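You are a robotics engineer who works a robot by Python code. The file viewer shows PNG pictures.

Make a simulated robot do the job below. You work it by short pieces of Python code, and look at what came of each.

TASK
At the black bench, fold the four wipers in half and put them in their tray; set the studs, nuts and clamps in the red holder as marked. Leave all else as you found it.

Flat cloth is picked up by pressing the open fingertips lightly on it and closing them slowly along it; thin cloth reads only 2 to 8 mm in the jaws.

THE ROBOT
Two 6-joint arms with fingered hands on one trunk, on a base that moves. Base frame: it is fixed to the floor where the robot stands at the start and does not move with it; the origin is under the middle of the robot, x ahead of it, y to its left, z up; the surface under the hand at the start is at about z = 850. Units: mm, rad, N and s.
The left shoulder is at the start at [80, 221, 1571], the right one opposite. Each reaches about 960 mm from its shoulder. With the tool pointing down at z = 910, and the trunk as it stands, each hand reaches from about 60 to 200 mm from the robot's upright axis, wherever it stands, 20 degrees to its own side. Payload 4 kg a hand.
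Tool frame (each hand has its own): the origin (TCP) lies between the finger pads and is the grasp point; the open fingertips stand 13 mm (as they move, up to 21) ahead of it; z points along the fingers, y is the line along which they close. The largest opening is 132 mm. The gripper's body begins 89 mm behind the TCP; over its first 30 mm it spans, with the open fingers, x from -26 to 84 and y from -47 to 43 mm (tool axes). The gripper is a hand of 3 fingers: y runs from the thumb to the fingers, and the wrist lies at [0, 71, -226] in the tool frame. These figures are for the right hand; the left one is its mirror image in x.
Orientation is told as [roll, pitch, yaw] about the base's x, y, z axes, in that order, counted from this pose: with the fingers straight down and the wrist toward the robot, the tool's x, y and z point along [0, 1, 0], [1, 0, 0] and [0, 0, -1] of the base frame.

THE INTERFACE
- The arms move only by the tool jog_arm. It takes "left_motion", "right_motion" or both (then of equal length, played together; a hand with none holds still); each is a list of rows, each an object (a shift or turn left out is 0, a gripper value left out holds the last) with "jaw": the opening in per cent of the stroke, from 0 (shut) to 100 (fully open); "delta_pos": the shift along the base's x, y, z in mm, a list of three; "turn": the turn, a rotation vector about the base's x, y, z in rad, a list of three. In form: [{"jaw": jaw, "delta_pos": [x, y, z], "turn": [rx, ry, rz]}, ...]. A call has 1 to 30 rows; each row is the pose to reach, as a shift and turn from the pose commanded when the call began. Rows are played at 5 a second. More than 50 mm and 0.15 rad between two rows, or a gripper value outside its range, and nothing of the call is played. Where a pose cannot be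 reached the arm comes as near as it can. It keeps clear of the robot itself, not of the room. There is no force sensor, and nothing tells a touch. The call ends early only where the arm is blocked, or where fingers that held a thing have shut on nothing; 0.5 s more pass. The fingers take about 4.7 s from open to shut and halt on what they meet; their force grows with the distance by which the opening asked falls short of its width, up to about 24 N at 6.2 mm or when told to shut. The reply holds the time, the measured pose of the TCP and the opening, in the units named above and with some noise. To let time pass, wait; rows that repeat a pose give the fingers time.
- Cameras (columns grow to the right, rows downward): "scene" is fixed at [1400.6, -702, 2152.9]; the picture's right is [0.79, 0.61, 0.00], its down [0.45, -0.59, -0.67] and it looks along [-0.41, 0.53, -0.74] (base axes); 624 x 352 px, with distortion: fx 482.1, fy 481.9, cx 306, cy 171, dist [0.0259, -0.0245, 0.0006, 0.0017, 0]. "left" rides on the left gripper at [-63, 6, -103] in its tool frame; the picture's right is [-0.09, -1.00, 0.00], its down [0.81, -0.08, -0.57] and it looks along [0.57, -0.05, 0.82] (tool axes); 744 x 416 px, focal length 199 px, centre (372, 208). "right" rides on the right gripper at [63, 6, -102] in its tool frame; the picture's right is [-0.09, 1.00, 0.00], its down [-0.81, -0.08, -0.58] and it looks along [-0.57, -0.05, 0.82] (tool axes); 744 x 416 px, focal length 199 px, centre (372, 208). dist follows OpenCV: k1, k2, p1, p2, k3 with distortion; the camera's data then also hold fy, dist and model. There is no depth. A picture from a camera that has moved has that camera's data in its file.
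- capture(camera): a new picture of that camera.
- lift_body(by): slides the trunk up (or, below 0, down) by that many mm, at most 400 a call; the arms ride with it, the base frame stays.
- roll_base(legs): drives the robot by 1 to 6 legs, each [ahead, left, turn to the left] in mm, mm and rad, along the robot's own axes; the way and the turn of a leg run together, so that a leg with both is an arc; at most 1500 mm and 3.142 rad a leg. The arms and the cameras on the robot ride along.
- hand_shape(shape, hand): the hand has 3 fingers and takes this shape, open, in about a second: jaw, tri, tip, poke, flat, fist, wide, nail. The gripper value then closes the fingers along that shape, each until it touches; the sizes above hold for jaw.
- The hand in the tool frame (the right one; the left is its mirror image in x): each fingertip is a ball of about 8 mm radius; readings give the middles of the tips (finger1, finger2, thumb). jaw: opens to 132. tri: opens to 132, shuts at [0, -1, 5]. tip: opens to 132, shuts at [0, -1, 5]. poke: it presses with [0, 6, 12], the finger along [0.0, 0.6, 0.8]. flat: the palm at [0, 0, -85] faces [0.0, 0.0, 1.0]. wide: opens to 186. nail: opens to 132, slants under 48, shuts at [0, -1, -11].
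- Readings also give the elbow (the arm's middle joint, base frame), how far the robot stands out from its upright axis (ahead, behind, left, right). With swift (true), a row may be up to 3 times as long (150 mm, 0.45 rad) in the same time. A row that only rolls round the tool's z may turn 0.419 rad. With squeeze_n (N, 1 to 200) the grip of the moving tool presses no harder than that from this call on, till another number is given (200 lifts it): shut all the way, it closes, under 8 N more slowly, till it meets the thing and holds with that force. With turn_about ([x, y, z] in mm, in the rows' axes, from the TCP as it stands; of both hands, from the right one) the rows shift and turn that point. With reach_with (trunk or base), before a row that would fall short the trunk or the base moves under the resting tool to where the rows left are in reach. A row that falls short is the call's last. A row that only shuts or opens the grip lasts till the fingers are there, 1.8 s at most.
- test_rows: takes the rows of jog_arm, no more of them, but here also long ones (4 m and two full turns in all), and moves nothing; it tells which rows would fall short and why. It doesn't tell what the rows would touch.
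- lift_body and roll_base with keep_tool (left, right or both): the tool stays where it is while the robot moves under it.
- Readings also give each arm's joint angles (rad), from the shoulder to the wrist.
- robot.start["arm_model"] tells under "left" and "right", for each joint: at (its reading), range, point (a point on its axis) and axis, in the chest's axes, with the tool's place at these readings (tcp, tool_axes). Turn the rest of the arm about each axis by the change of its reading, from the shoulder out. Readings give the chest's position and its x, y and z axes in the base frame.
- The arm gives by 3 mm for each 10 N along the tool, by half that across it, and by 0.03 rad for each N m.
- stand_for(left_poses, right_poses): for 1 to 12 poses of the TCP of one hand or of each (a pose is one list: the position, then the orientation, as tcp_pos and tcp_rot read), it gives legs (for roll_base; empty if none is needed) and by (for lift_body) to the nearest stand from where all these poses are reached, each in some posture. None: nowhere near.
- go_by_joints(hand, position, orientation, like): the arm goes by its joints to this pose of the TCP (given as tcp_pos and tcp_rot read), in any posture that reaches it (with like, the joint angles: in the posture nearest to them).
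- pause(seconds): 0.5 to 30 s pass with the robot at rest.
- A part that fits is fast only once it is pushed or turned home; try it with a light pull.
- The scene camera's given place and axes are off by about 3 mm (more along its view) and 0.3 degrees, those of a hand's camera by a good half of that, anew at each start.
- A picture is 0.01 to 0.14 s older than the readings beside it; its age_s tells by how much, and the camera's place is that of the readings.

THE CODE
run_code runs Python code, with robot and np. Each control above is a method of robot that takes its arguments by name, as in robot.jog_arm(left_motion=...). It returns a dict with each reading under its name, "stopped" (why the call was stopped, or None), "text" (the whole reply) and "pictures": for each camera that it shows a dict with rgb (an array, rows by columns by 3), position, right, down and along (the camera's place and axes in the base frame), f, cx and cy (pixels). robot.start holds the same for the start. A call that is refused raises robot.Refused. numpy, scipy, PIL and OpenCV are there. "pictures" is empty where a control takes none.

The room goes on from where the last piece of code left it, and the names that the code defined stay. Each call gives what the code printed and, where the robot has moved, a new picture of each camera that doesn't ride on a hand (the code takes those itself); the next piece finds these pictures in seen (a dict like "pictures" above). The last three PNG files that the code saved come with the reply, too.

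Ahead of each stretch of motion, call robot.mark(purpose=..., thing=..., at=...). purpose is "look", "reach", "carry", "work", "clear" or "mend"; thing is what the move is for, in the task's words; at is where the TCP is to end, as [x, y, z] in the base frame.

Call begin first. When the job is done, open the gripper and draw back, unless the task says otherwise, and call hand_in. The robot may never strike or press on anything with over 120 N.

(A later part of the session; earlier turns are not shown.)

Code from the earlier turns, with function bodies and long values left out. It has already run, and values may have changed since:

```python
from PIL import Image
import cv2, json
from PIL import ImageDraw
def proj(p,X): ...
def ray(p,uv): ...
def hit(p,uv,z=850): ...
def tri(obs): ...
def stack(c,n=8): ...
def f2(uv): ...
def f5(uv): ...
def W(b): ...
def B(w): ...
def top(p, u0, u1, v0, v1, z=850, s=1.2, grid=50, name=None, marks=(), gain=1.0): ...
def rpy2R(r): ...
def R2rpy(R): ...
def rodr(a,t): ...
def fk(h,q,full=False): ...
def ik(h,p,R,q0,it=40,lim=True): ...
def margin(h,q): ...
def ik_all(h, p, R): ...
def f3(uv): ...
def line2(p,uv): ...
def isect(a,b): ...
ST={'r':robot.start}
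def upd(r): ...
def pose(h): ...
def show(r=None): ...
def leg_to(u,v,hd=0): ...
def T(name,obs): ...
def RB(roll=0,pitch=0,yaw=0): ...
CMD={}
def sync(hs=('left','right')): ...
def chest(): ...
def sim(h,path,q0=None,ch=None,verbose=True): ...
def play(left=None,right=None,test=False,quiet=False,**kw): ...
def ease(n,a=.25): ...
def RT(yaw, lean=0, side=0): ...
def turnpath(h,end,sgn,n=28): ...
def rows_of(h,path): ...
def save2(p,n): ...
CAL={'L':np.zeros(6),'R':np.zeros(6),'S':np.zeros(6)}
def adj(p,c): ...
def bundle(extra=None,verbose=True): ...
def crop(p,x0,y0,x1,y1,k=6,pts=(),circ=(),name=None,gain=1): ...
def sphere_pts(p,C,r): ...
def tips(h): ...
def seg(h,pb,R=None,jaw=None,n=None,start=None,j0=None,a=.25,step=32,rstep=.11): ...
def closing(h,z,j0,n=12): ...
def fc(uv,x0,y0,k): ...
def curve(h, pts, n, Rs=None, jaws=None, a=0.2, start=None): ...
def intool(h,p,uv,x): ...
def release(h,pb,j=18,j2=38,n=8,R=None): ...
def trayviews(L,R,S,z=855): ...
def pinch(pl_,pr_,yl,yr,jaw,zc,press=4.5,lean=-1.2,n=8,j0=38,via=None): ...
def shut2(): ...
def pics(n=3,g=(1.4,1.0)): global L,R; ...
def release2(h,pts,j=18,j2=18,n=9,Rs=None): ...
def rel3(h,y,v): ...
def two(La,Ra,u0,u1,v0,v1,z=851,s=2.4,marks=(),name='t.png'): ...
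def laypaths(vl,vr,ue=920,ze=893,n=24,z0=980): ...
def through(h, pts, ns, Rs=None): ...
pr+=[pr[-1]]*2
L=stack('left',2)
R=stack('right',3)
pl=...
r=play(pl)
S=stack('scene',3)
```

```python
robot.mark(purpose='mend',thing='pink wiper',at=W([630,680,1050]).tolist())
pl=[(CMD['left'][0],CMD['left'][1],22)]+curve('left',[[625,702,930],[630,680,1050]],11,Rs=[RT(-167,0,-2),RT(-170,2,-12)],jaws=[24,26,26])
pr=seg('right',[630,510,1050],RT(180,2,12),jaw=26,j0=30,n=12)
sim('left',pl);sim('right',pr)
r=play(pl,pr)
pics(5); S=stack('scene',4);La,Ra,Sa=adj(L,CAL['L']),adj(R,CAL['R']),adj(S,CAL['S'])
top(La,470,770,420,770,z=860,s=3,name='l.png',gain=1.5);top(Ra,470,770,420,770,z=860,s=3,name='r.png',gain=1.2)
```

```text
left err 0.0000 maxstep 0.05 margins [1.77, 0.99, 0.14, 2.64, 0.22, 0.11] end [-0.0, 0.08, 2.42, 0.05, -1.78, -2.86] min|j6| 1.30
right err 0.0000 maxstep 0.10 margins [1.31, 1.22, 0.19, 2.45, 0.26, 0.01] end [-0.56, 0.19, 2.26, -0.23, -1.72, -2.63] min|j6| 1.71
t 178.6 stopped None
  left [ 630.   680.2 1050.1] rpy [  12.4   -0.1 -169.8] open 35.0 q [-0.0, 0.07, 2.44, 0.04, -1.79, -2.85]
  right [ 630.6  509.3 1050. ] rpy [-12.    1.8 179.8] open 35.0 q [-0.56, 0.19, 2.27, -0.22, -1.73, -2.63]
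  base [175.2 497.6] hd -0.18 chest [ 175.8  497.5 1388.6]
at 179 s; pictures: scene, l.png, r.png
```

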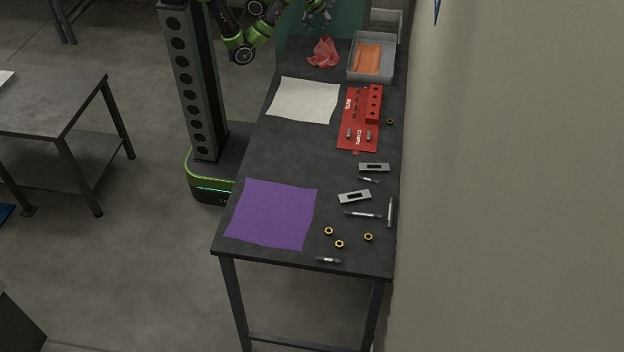

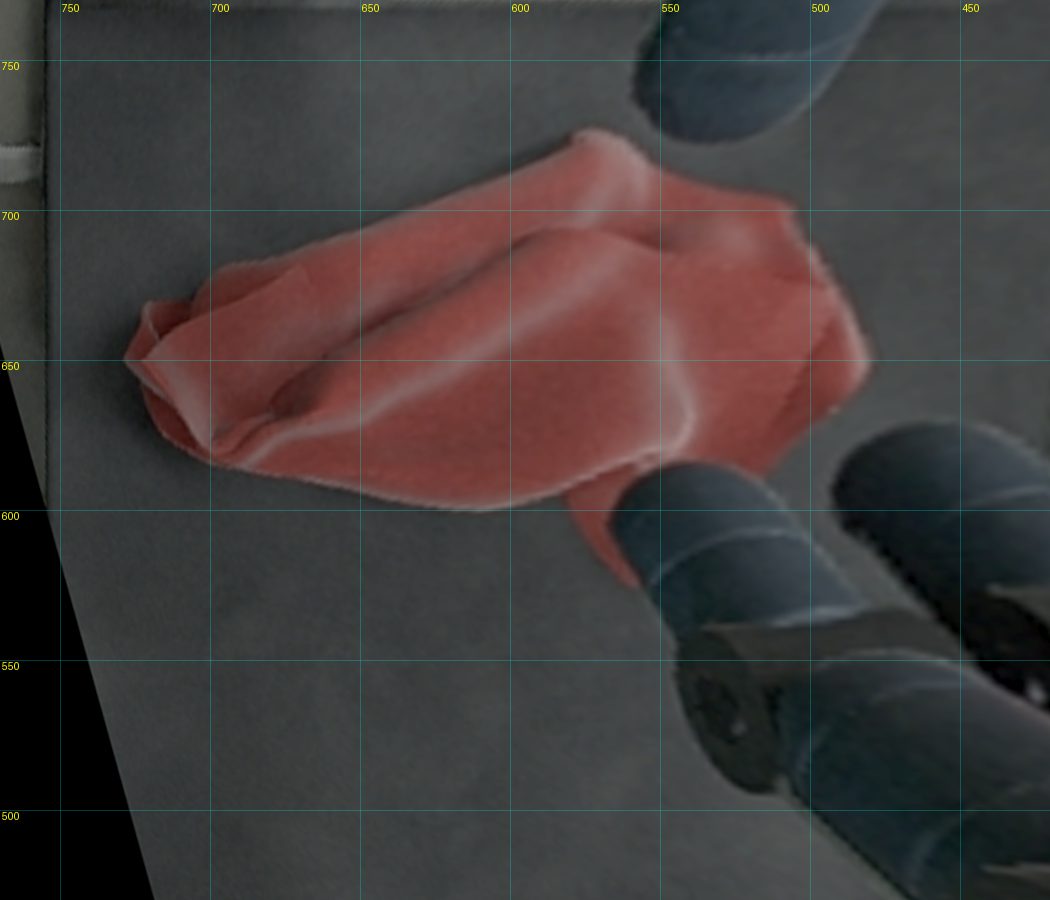

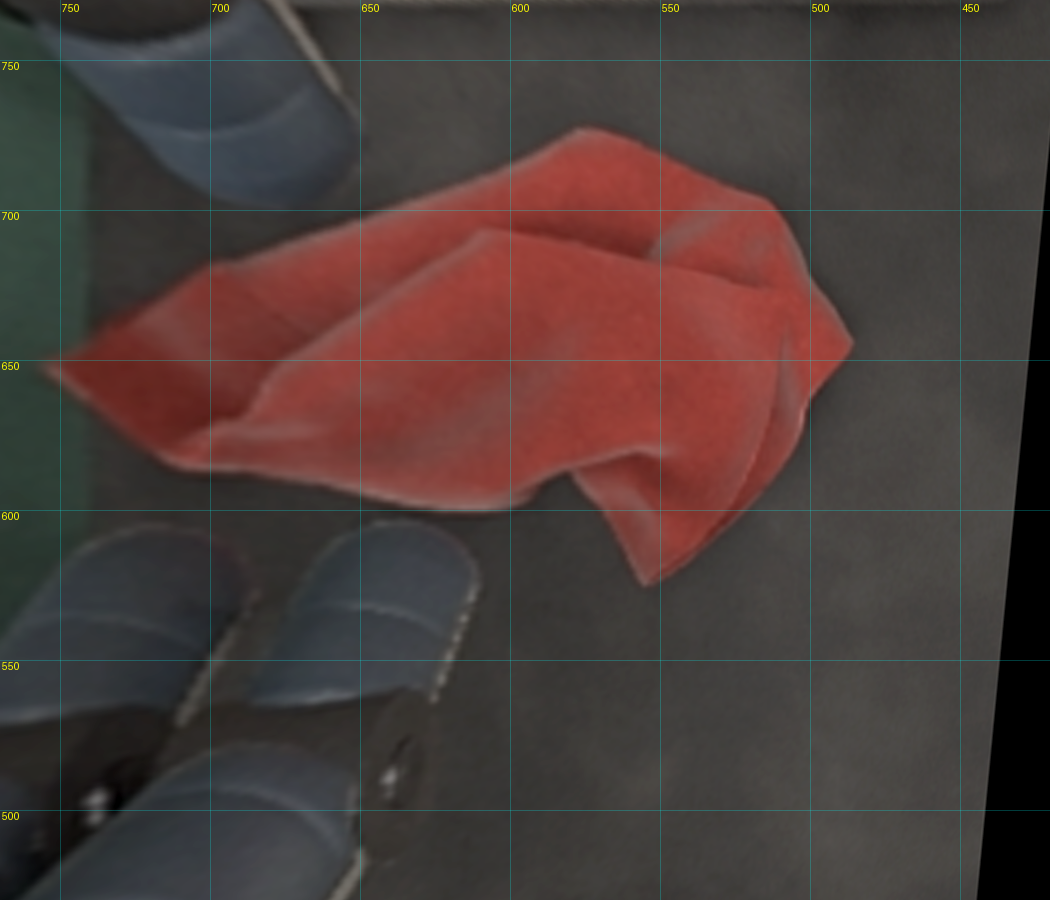

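```python
L=stack('left',12);R=stack('right',12);S=stack('scene',12);La,Ra,Sa=adj(L,CAL['L']),adj(R,CAL['R']),adj(S,CAL['S'])
def enh(p,x0,y0,x1,y1,k,name,ch=None,sig=5,amt=2.5,ticks=10):
    im=p['rgb'][y0:y1,x0:x1].astype(np.float32)
    im=cv2.resize(im,None,fx=k,fy=k,interpolation=cv2.INTER_CUBIC)
    bl=cv2.GaussianBlur(im,(0,0),sig*k/2); im=im+amt*(im-bl)*0.5
    lo,hi=np.percentile(im,0.5),np.percentile(im,99.7)
    im=np.clip((im-lo)/(hi-lo),0,1)**0.8*255
    I=Image.fromarray(im.astype(np.uint8)); d=ImageDraw.Draw(I)
    for x in range((x0//ticks+1)*ticks,x1,ticks): d.line([((x-x0+.5)*k,0),((x-x0+.5)*k,8)],fill=(255,255,0)); d.text(((x-x0+.5)*k+2,8),str(x),fill=(255,255,0))
    for y in range((y0//ticks+1)*ticks,y1,ticks): d.line([(0,(y-y0+.5)*k),(8,(y-y0+.5)*k)],fill=(255,255,0)); d.text((10,(y-y0+.5)*k-5),str(y),fill=(255,255,0))
    if name: I.save(name)
    return I
def bbox(p,pts,m=8):
    q=np.array([proj(p,W(x)) for x in pts]); a=np.floor(q.min(0)-m).astype(int); b=np.ceil(q.max(0)+m).astype(int)
    H,Wd=p['rgb'].shape[:2]
    return max(0,a[0]),max(0,a[1]),min(Wd,b[0]),min(H,b[1])
box=[[575,555,850],[730,575,850],[650,730,900],[650,480,850],[600,700,850],[700,500,850]]
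for p,n,k in((La,'l.png',7),(Ra,'r.png',8),(Sa,'s.png',18)):
    b=bbox(p,box); print(b); enh(p,*b,k,n)
```

```text
(np.int64(315), np.int64(48), np.int64(422), np.int64(207))
(np.int64(306), np.int64(55), np.int64(424), np.int64(234))
(np.int64(298), np.int64(22), np.int64(349), np.int64(79))
at 179 s; pictures: l.png, r.png, s.png
```

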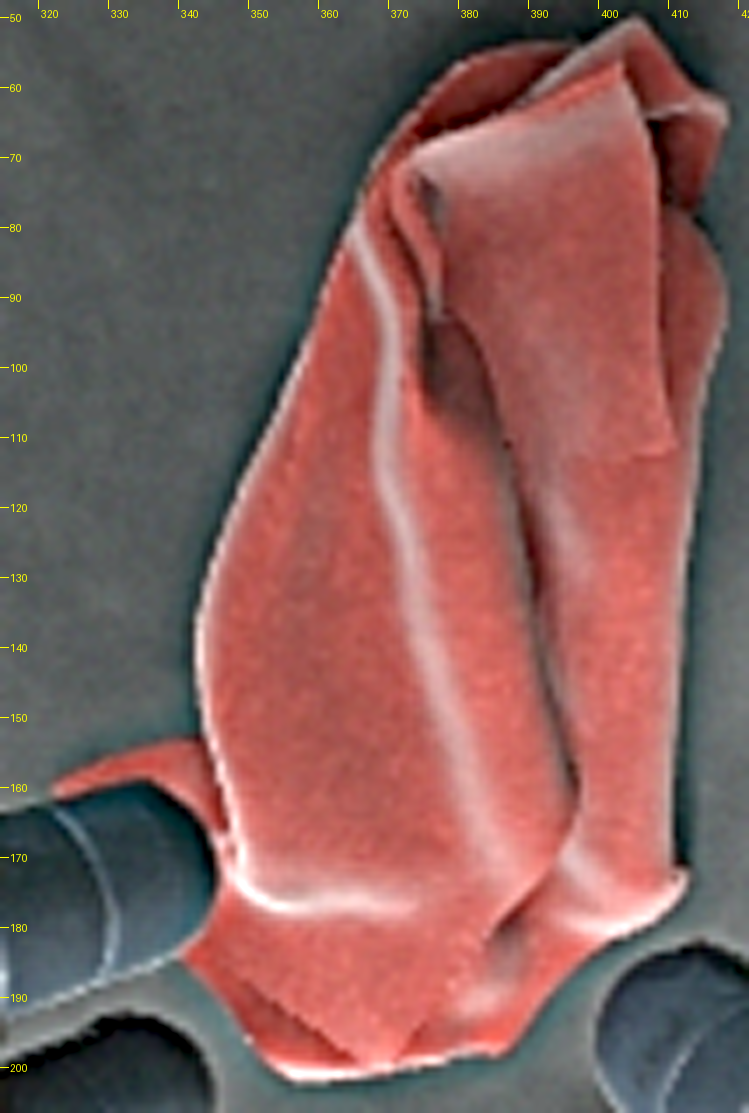

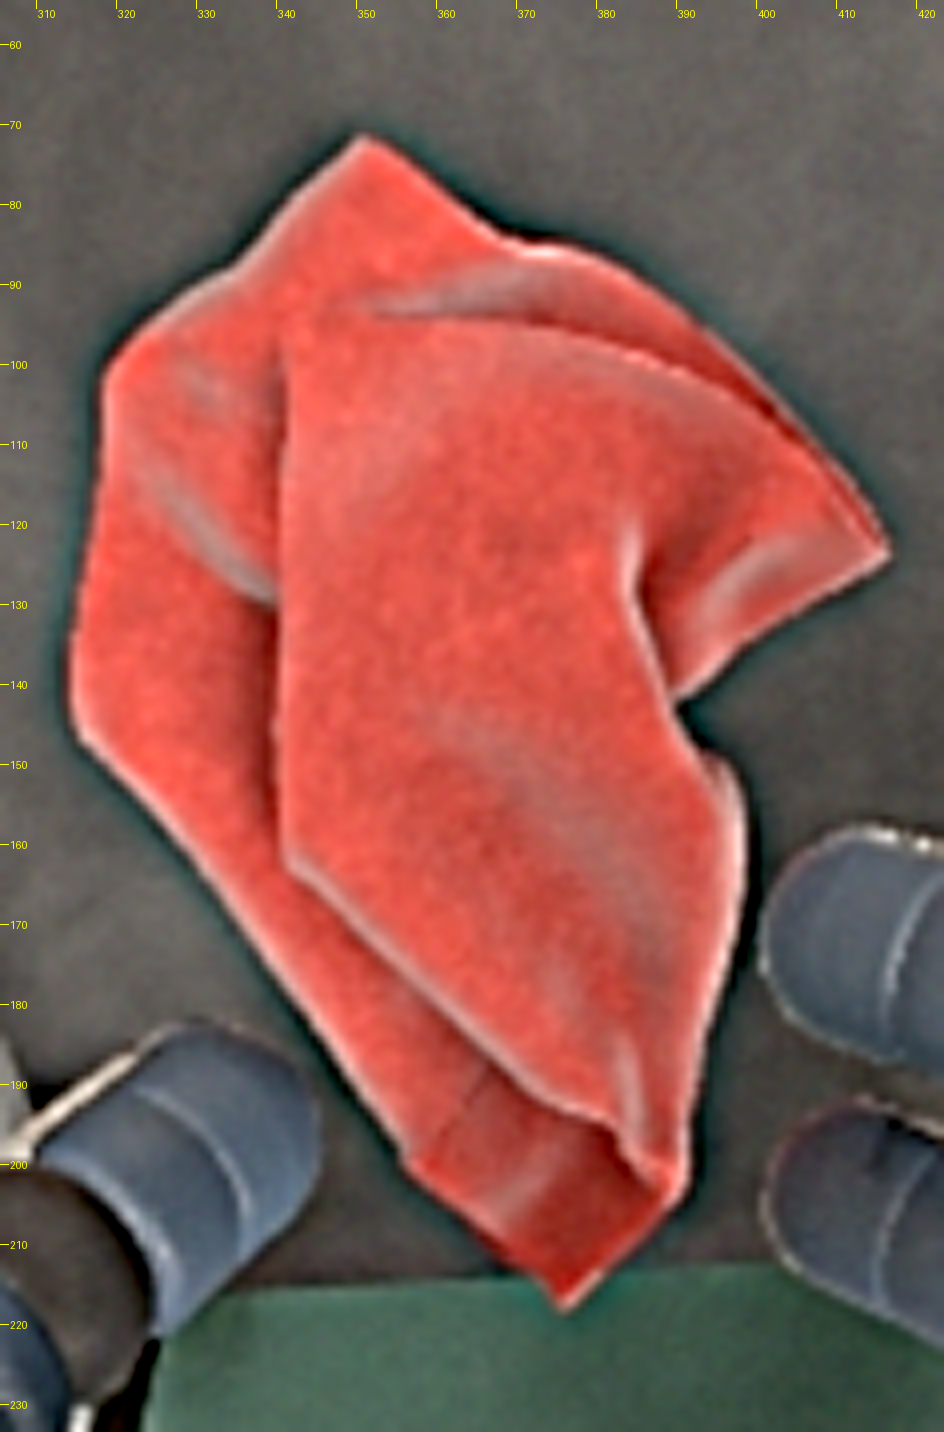

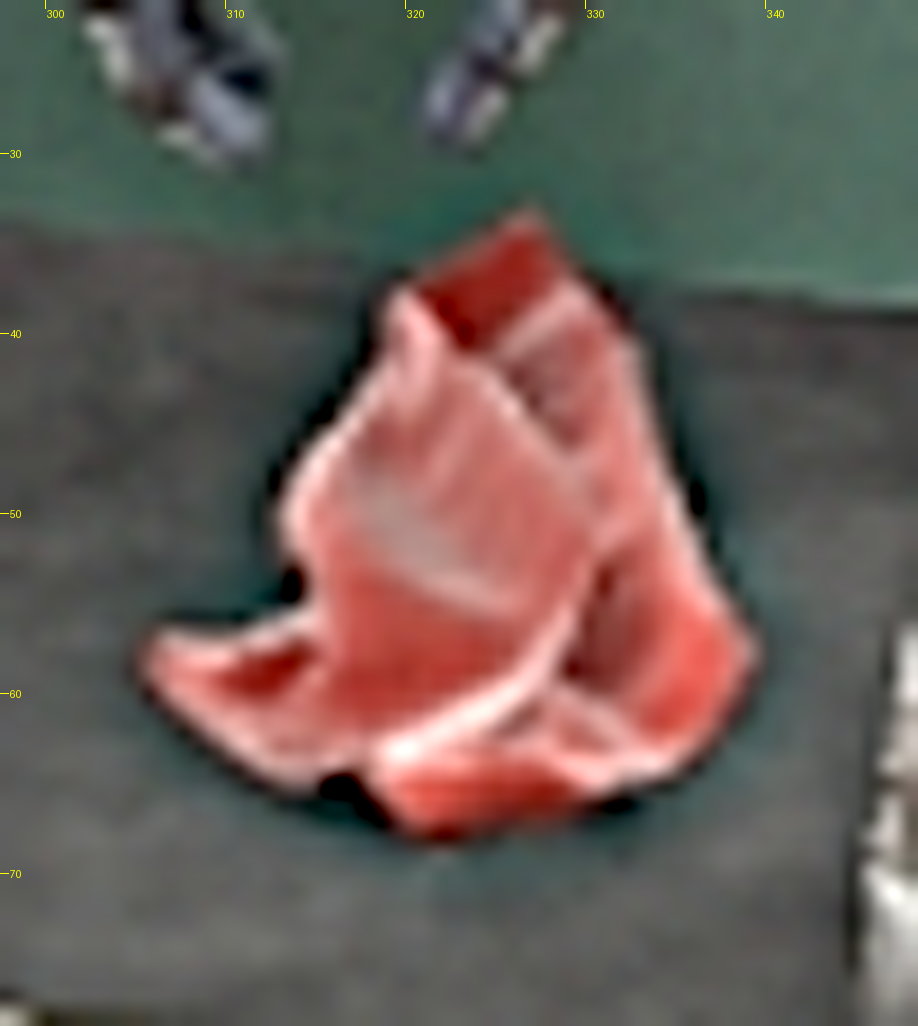

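```python
T('C2',[(La,(410.5,111.5)),(Ra,(356.5,200))])
T('C1',[(La,(368.5,201)),(Ra,(341,94))])
T('C3',[(Ra,(351,71.5)),(Sa,(321.5,68))]); print(B(hit(Ra,(351,71.5),852)))
T('C3b',[(La,(356,201.5)),(Ra,(351,71.5))])
T('F',[(La,(321.5,160.5)),(Ra,(416.5,123.5)),(Sa,(305.3,58))])
T('P',[(La,(403,57)),(Ra,(376,218)),(Sa,(326.7,33.3))])
T('K',[(La,(396,166)),(Ra,(341,162)),(Sa,(330.3,51))])
T('Q',[(La,(412.5,172)),(Ra,(315,146)),(Sa,(339.3,57.5))])
T('Q2',[(La,(386,198)),(Ra,(319,100))])
T('pinch',[(La,(372,70)),(Ra,(390,202)),(Sa,(319.7,37.5))])
T('Q3',[(La,(349,174)),(Ra,(384,125))])
```

```text
C2 [676.7 676.7 880.5] [[0.4, 0.1], [0.3, -0.1]]
C1 [668.7 503.5 874.7] [[0.5, 0.2], [0.8, -0.2]]
C3 [656.5 485.6 860.1] [[-0.8, 0.4], [-0.2, 0.0]]
[656.5 487.  852. ]
C3b [651.  484.3 864.1] [[1.9, 0.6], [3.4, -0.5]]
F [572.8 555.5 855.7] [[0.2, -0.2], [1.0, -0.8], [0.3, -0.1]]
P [645.1 725.4 885. ] [[-0.9, 0.1], [0.2, 0.2], [0.3, 0.1]]
K [685.4 594.2 880.2] [[-1.6, 0.3], [1.8, -0.3], [1.1, -0.1]]
Q [726.  577.2 859.7] [[0.1, 0.7], [1.3, 0.7], [0.2, 0.2]]
Q2 [700.5 510.8 864.4] [[0.2, 0.1], [0.3, -0.1]]
pinch [616.6 702.1 870.5] [[-2.4, 0.4], [0.1, 1.8], [0.5, 0.7]]
Q3 [620.8 549.3 867.1] [[-0.3, -0.1], [-0.4, 0.1]]
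at 179 s; pictures: none, as the robot has not moved
```

```python
robot.mark(purpose='mend',thing='pink wiper',at=W([652,520,882]).tolist())
Rs_=RT(90,0,48)
pr=curve('right',[[640,475,975],[652,482,915]],17,Rs=[RT(120,0,35),Rs_],jaws=[26,23,23])
sim('right',pr)
r=play(None,pr); print(r['right_fingertips'])
pics(5)
```

```text
right err 0.0000 maxstep 0.11 margins [1.32, 1.26, 0.31, 2.63, 0.07, 0.41] end [-0.22, 0.12, 1.85, 0.15, -1.94, -1.3] min|j6| 1.73
t 182.5 stopped None
  left [ 630.1  680.1 1050.5] rpy [  12.4   -0.1 -169.8] open 35.0 q [-0.0, 0.07, 2.44, 0.04, -1.79, -2.85]
  right [652.7 481.5 914.8] rpy [ -0.1 -48.   90. ] open 32.0 q [-0.22, 0.11, 1.87, 0.15, -1.94, -1.3]
  base [175.2 497.6] hd -0.18 chest [ 175.9  497.2 1388.6]
[[11.7, 24.0, 5.4], [-12.2, 23.1, 4.1], [-0.4, -25.2, 4.1]]
at 183 s; pictures: scene, l.png, r.png
```

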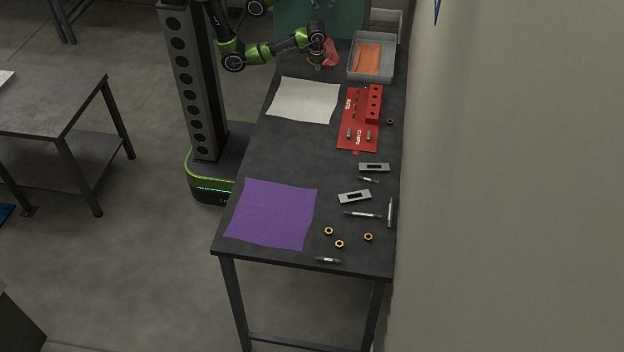

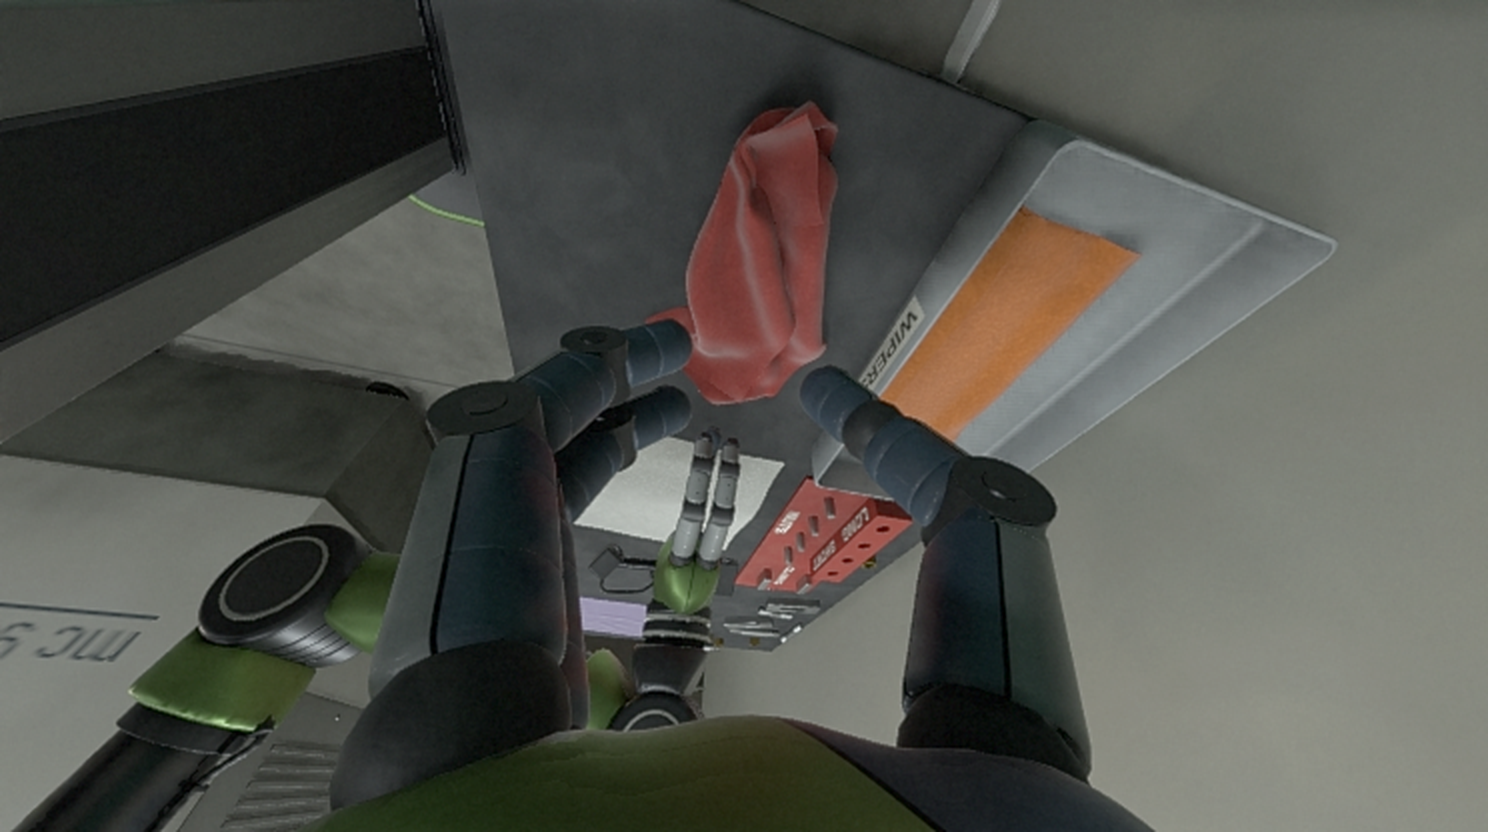

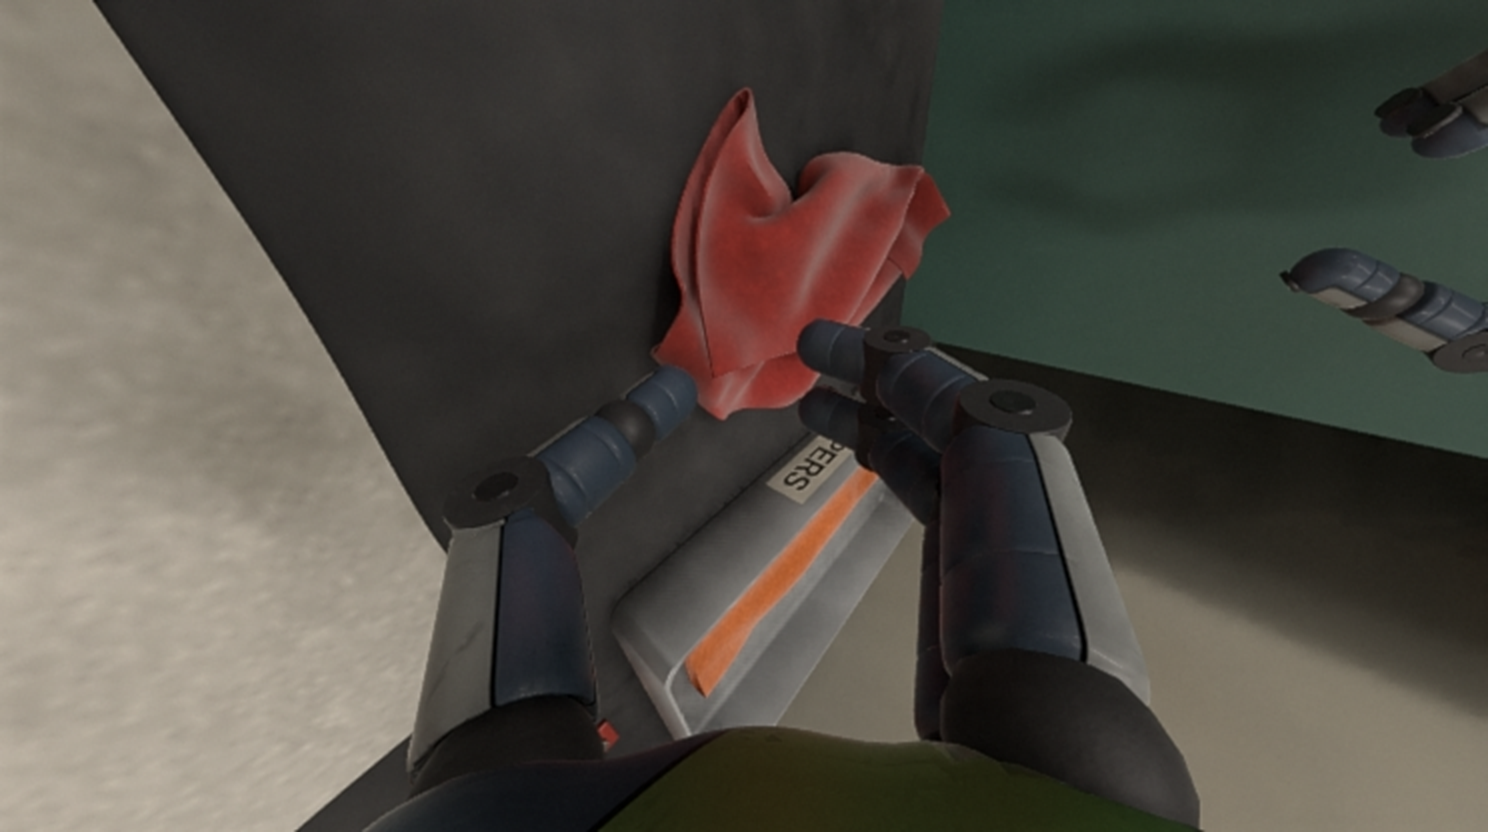

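```python
Rprev=Ra; R=stack('right',12); Ra=adj(R,CAL['R'])
enh(Ra,315,35,430,220,7,'r.png')
```

```text
at 183 s; pictures: r.png
```

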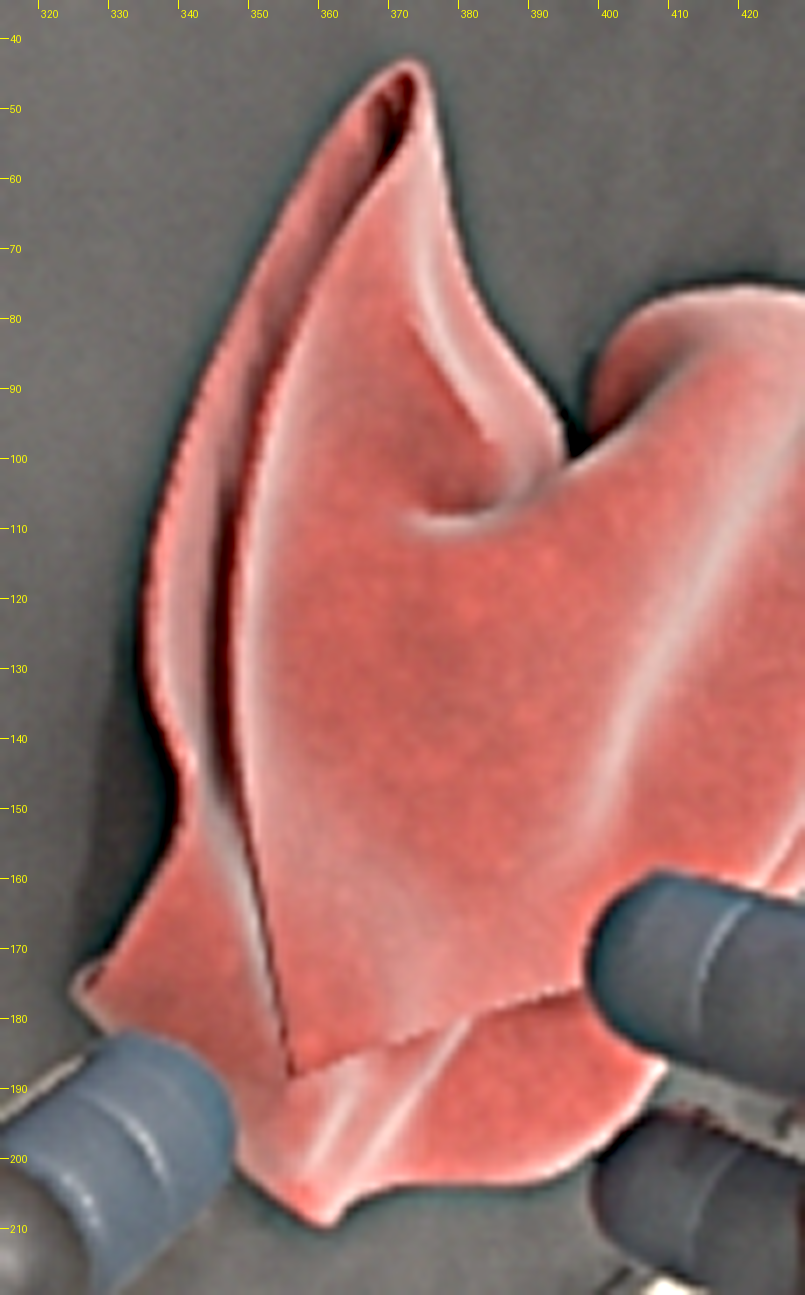

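```python
def curve3d(pa,ca,pb,cb):
    from scipy.interpolate import interp1d
    cb=np.array(cb,float); t=np.r_[0,np.cumsum(np.linalg.norm(np.diff(cb,axis=0),axis=1))]; f=interp1d(t,cb,axis=0)
    out=[]
    for a in ca:
        best=min(((np.abs(np.array(e)).sum(),X) for X,e in (tri([(pa,a),(pb,f(s))]) for s in np.linspace(0,t[-1],150))),key=lambda x:x[0])
        out.append(B(best[1])); print(a,B(best[1]),round(best[0],1))
    return out
T('C3',[(Ra,(325,176)),(Rprev,(351,71.5))]);T('C1',[(Ra,(356,189)),(Rprev,(341,94))]);T('Q2',[(Ra,(361,209.5)),(Rprev,(319,100))])
print('top');_=curve3d(Ra,[(353.5,172),(350,153),(347.7,130),(349,105),(354,85),(363,67)],Rprev,[(341,94),(350,94.2),(360,94.3),(370,95),(380,98),(390,101.5),(400,107),(410,117)])
print('low');_=curve3d(Ra,[(333,164),(340.5,151),(341,143),(335.5,133),(335.5,115),(340,95),(350,72)],Rprev,[(351,71.5),(360,78),(368,84),(375,85),(382,87.5),(395,97),(405,107),(416,122)])
```

```text
C3 [655.2 485.8 859.3] [[-0.3, 0.6], [0.4, 0.4]]
C1 [670.  503.5 874.1] [[0.2, -0.4], [-0.3, -0.2]]
Q2 [699.7 510.7 866.8] [[-0.4, 0.7], [0.5, 0.5]]
top
(353.5, 172) [656.8 506.3 870.7] 0.0
(350, 153) [642.5 509.3 866.5] 0.1
(347.7, 130) [627.  515.6 860.6] 0.0
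(349, 105) [610.5 523.5 857.4] 0.0
(354, 85) [598.  531.2 857.7] 0.3
(363, 67) [587.6 541.4 859. ] 0.0
low
(333, 164) [645.2 491.4 866.2] 0.2
(340.5, 151) [636.4 497.1 870.7] 0.4
(341, 143) [630.7 498.1 871.8] 0.0
(335.5, 133) [625.8 502.6 861.6] 0.0
(335.5, 115) [615.2 510.7 855.1] 0.3
(340, 95) [603.4 520.8 851.8] 0.1
(350, 72) [589.9 535.  850.8] 0.3
at 183 s; pictures: none, as the robot has not moved
```

```python
robot.mark(purpose='mend',thing='pink wiper',at=W([645,504,870]).tolist())
pr=curve('right',[[646,484,890],[645,490,882],[645,506,881.5]],7,Rs=[Rs_]*3,jaws=[23]*4)
r=play(None,pr)
R=stack('right',2); enh(R,300,60,450,240,5,'l.png',amt=1)
pr=[(W([645,506-2*s,881.5-11.5*s]),Rs_,0) for s in (0.1,0.25,0.45,0.65,0.85,1,1)]
r=play(None,pr); print(r['right_fingertips'])
R=stack('right',3); enh(R,300,60,450,240,5,'r.png',amt=1)
```

```text
t 184.3 stopped None
  left [ 630.2  680.3 1050.4] rpy [  12.4   -0.1 -169.8] open 35.0 q [-0.0, 0.07, 2.44, 0.04, -1.79, -2.85]
  right [645.9 505.4 881.4] rpy [  0.  -47.9  89.9] open 32.0 q [-0.28, 0.08, 1.8, 0.14, -1.84, -1.26]
  base [175.2 497.6] hd -0.18 chest [ 175.9  497.4 1388.6]
t 186.4 stopped None
  left [ 630.2  680.1 1050.5] rpy [  12.4   -0.1 -169.8] open 35.0 q [-0.0, 0.07, 2.44, 0.04, -1.79, -2.85]
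  right [645.9 503.7 870. ] rpy [  0. -48.  90.] open 0.0 q [-0.27, 0.08, 1.77, 0.14, -1.8, -1.27]
  base [175.2 497.6] hd -0.18 chest [ 175.9  497.2 1388.6]
[[12.1, 2.6, 5.2], [-12.3, 7.4, 6.0], [0.4, -6.7, 4.8]]
at 187 s; pictures: scene, l.png, r.png
```

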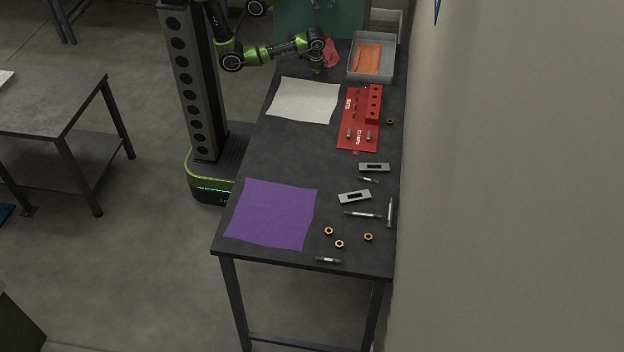

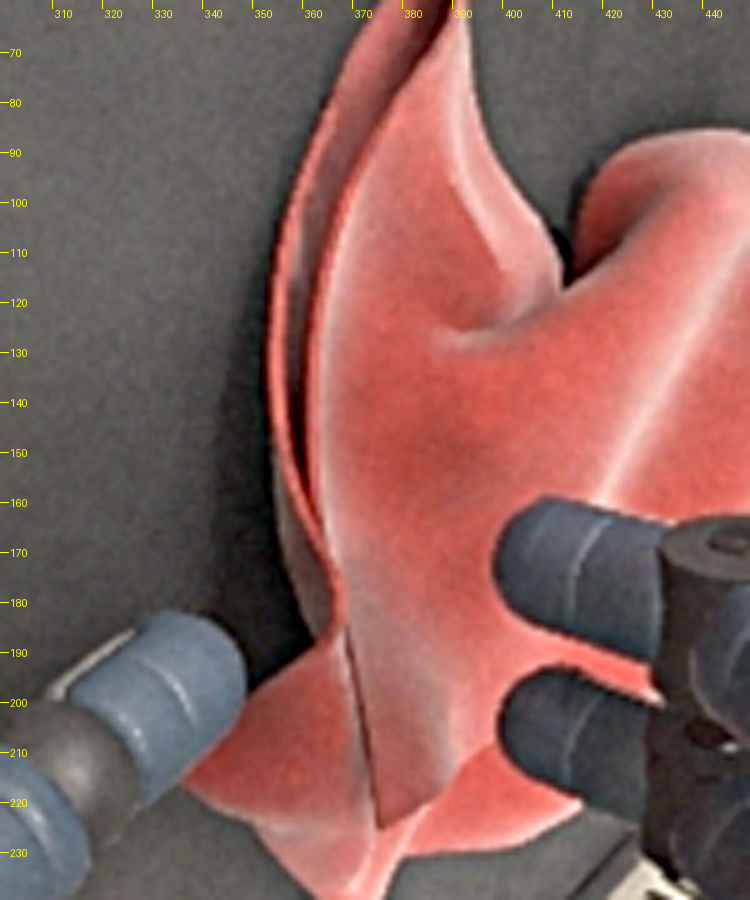

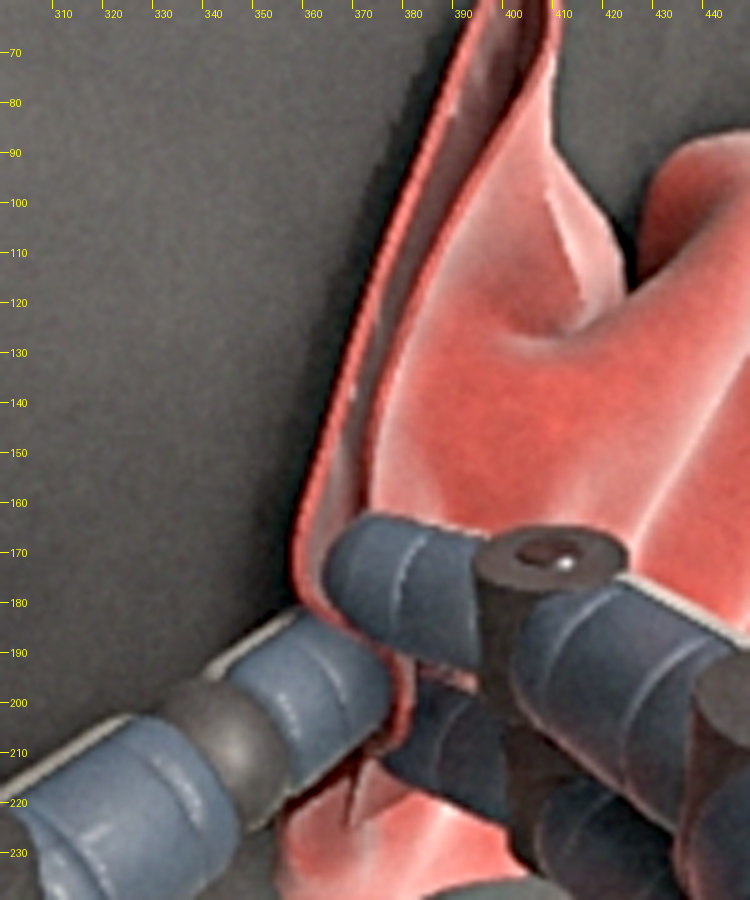

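```python
robot.mark(purpose='mend',thing='pink wiper',at=W([670,530,1180]).tolist())
pr=curve('right',[[647,512,910],[655,530,1020],[675,535,1180]],20,Rs=[RT(90,0,42),RT(95,8,20),RT(105,22,5)])
pl=seg('left',[640,775,1040],RT(-168,3,-35),jaw=35,j0=26,n=10); pl+=[pl[-1]]*10
sim('right',pr);sim('left',pl)
```

```text
right err 0.4364 maxstep 0.11 margins [1.09, 1.24, 0.54, 1.65, 0.0, 1.09] end [-0.78, 0.63, 2.02, -1.21, -2.01, -1.91] min|j6| 1.82
left err 0.0000 maxstep 0.08 margins [1.35, 1.22, 0.14, 2.2, 0.23, 0.1] end [0.52, 0.11, 2.22, 0.66, -1.73, -2.91] min|j6| 1.73
at 187 s; pictures: none, as the robot has not moved
```

```python
for yaw,lean,side,u in [(140,15,5,690),(160,15,5,690),(180,12,5,690),(160,10,0,720),(130,20,0,720)]:
    pr=curve('right',[[647,512,910],[660,530,1020],[u,530,1180]],20,Rs=[RT(92,0,42),RT((92+yaw)/2,lean/2,20),RT(yaw,lean,side)])
    print(yaw,lean,side,u,end=' ');sim('right',pr)
```

```text
140 15 5 690 right err 0.1086 maxstep 0.10 margins [1.16, 1.24, 0.5, 1.95, 0.0, 0.66] end [-0.71, 0.6, 2.07, -0.91, -2.01, -2.34] min|j6| 1.82
160 15 5 690 right err 0.0000 maxstep 0.10 margins [1.18, 1.24, 0.42, 2.15, 0.01, 0.43] end [-0.69, 0.55, 2.14, -0.72, -1.9, -2.57] min|j6| 1.82
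180 12 5 690 right err 0.0000 maxstep 0.12 margins [1.23, 1.24, 0.39, 2.34, 0.04, 0.2] end [-0.63, 0.55, 2.18, -0.45, -1.86, -2.81] min|j6| 1.82
160 10 0 720 right err 0.0126 maxstep 0.11 margins [1.21, 1.24, 0.52, 2.15, 0.0, 0.38] end [-0.66, 0.65, 1.97, -0.71, -1.92, -2.62] min|j6| 1.82
130 20 0 720 right err 0.1438 maxstep 0.11 margins [1.14, 1.24, 0.53, 1.8, 0.0, 0.8] end [-0.73, 0.63, 1.94, -1.06, -1.98, -2.2] min|j6| 1.82
at 187 s; pictures: none, as the robot has not moved
```

```python
robot.mark(purpose='mend',thing='pink wiper',at=W([685,535,1185]).tolist())
pr=curve('right',[[647,514,910],[660,535,1020],[685,535,1185]],22,Rs=[RT(93,0,40),RT(128,9,18),RT(165,15,5)])
pl=seg('left',[650,765,1040],RT(-168,3,-35),jaw=35,j0=26,n=10); pl+=[pl[-1]]*12
sim('right',pr);sim('left',pl)
r=play(pl,pr); print(r['right_fingertips'])
pics(1); S=stack('scene',2); crop(S,260,0,400,110,k=8,name='s.png',gain=1.3)
```

```text
right err 0.0000 maxstep 0.09 margins [1.17, 1.24, 0.4, 2.17, 0.01, 0.37] end [-0.7, 0.55, 2.16, -0.68, -1.89, -2.63] min|j6| 1.82
left err 0.0000 maxstep 0.08 margins [1.39, 1.23, 0.14, 2.22, 0.23, 0.12] end [0.48, 0.12, 2.21, 0.64, -1.71, -2.89] min|j6| 1.71
STOPPED stopped in row 11 (left hand): the arm was blocked; the commanded pose is now the measured one
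t 189.1 stopped stopped in row 11 (left hand): the arm was blocked; the commanded pose is now the measured one
  left [ 649.1  732.8 1041.1] rpy [  23.9   -1.  -166.6] open 45.2 q [0.3, 0.07, 2.36, 0.36, -1.7, -2.86]
  right [658.6 530.4 987.3] rpy [-15.7 -18.2 121.1] open 0.0 q [-0.58, 0.24, 2.01, -0.44, -1.99, -1.64]
  base [175.3 497.4] hd -0.30 chest [ 179.2  493.4 1388.2]
[[11.4, 1.9, 4.8], [-12.3, 7.4, 6.0], [0.4, -4.7, 4.4]]
at 190 s; pictures: scene, l.png, r.png, s.png
```

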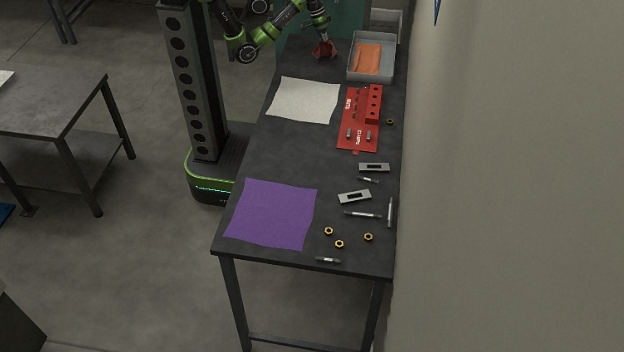

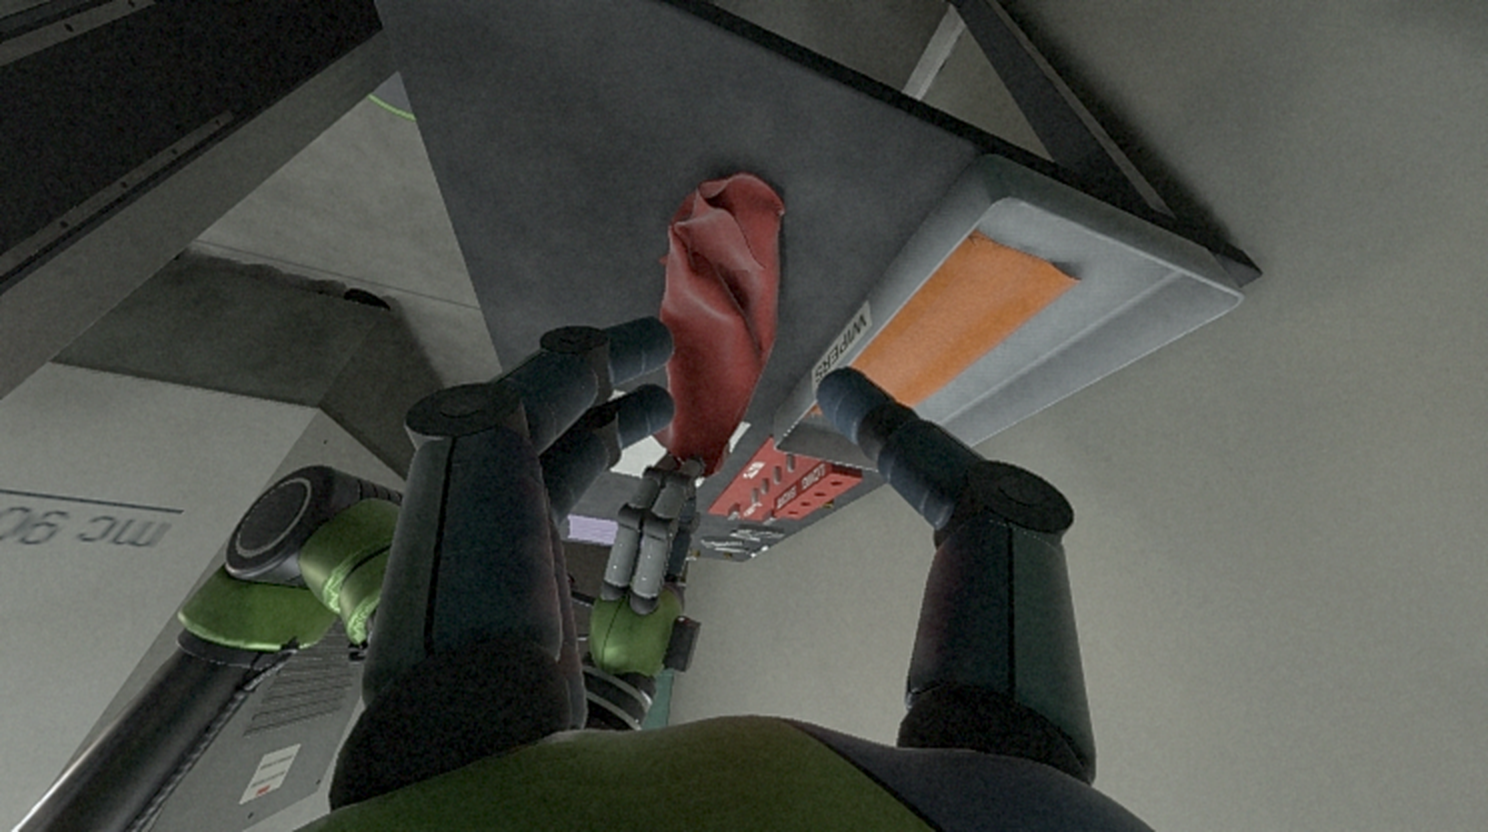

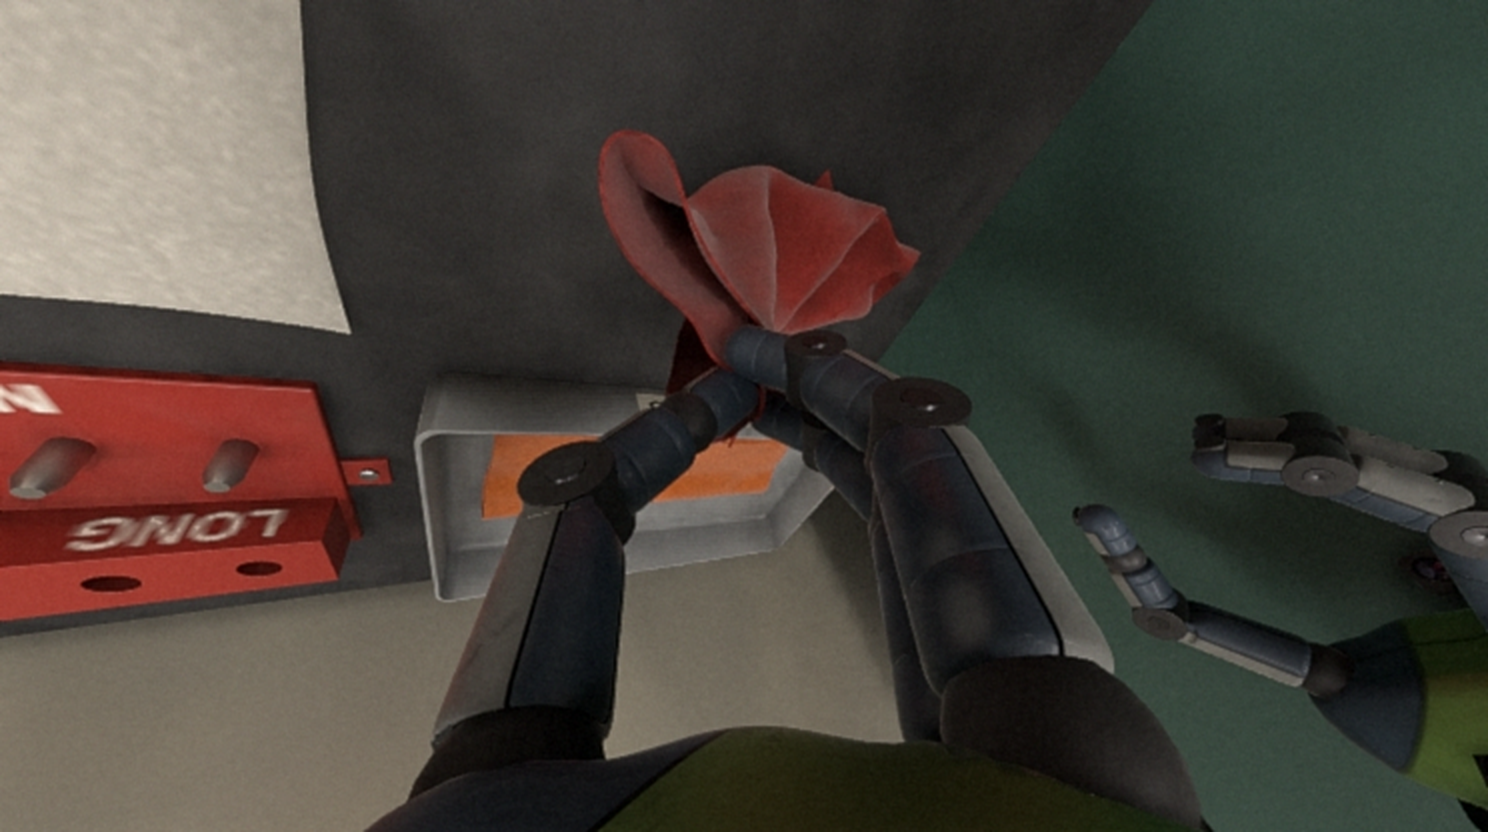

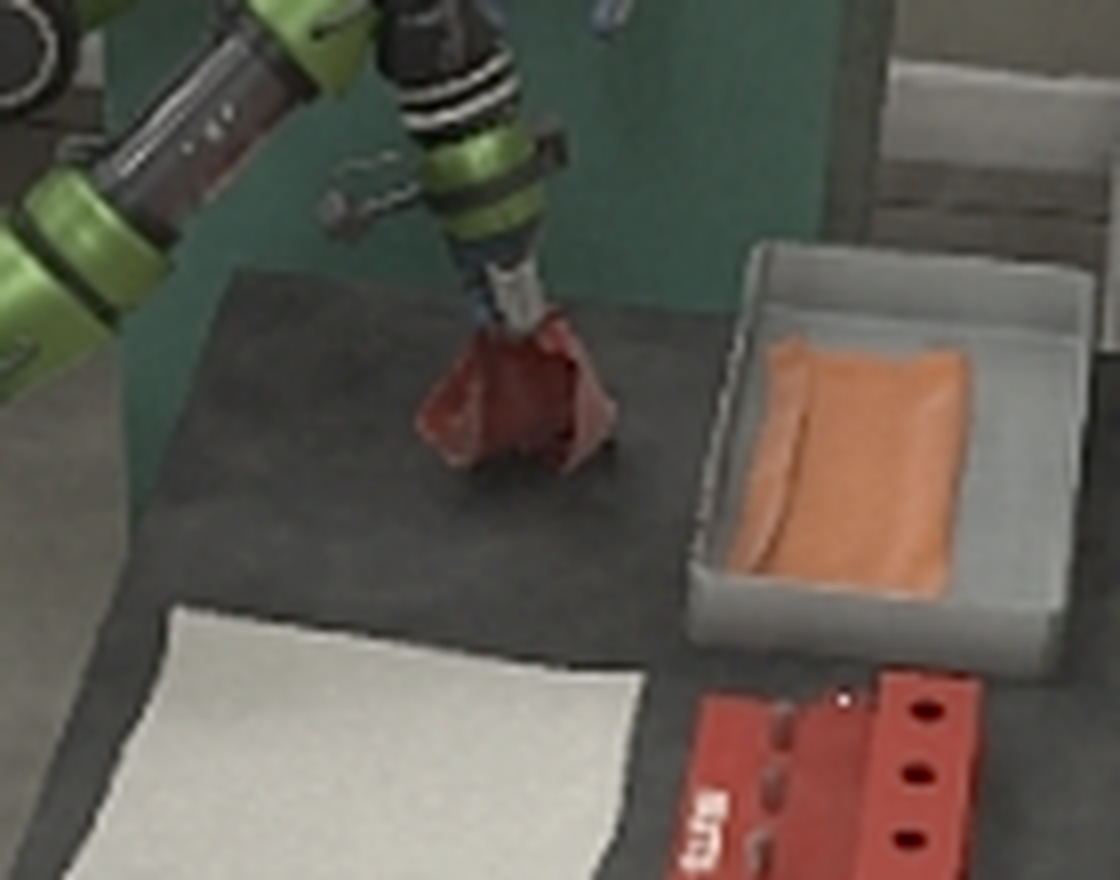

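```python
robot.mark(purpose='mend',thing='pink wiper',at=W([685,525,1160]).tolist())
pr=curve('right',[[668,532,1060],[685,525,1160]],12,Rs=[RT(140,11,14),RT(165,15,5)])
pl=seg('left',[645,715,1020],RT(-168,2,-14),n=6); pl+=[pl[-1]]*6
sim('right',pr);sim('left',pl)
r=play(pl,pr); print(r['right_fingertips'])
pics(1); S=stack('scene',2); crop(S,260,0,400,110,k=8,name='s.png',gain=1.3)
```

```text
right err 0.0000 maxstep 0.09 margins [1.17, 1.41, 0.39, 2.18, 0.02, 0.4] end [-0.69, 0.49, 2.18, -0.66, -1.85, -2.6] min|j6| 1.85
left err 0.0000 maxstep 0.04 margins [1.58, 1.2, 0.22, 2.52, 0.31, 0.1] end [0.14, 0.04, 2.35, 0.14, -1.68, -2.91] min|j6| 1.68
t 193.2 stopped None
  left [ 643.7  718.9 1025.1] rpy [  18.2   -1.7 -169.5] open 45.2 q [0.2, 0.05, 2.35, 0.25, -1.7, -2.91]
  right [ 683.   523.4 1160.8] rpy [ -9.5  13.2 163.7] open 0.0 q [-0.69, 0.47, 2.21, -0.65, -1.85, -2.6]
  base [173.8 494.6] hd -0.58 chest [ 176.1  497.  1388.6]
[[11.8, 1.6, 5.5], [-12.3, 7.4, 6.0], [0.4, -4.7, 4.4]]
at 196 s; pictures: scene, l.png, r.png, s.png
```

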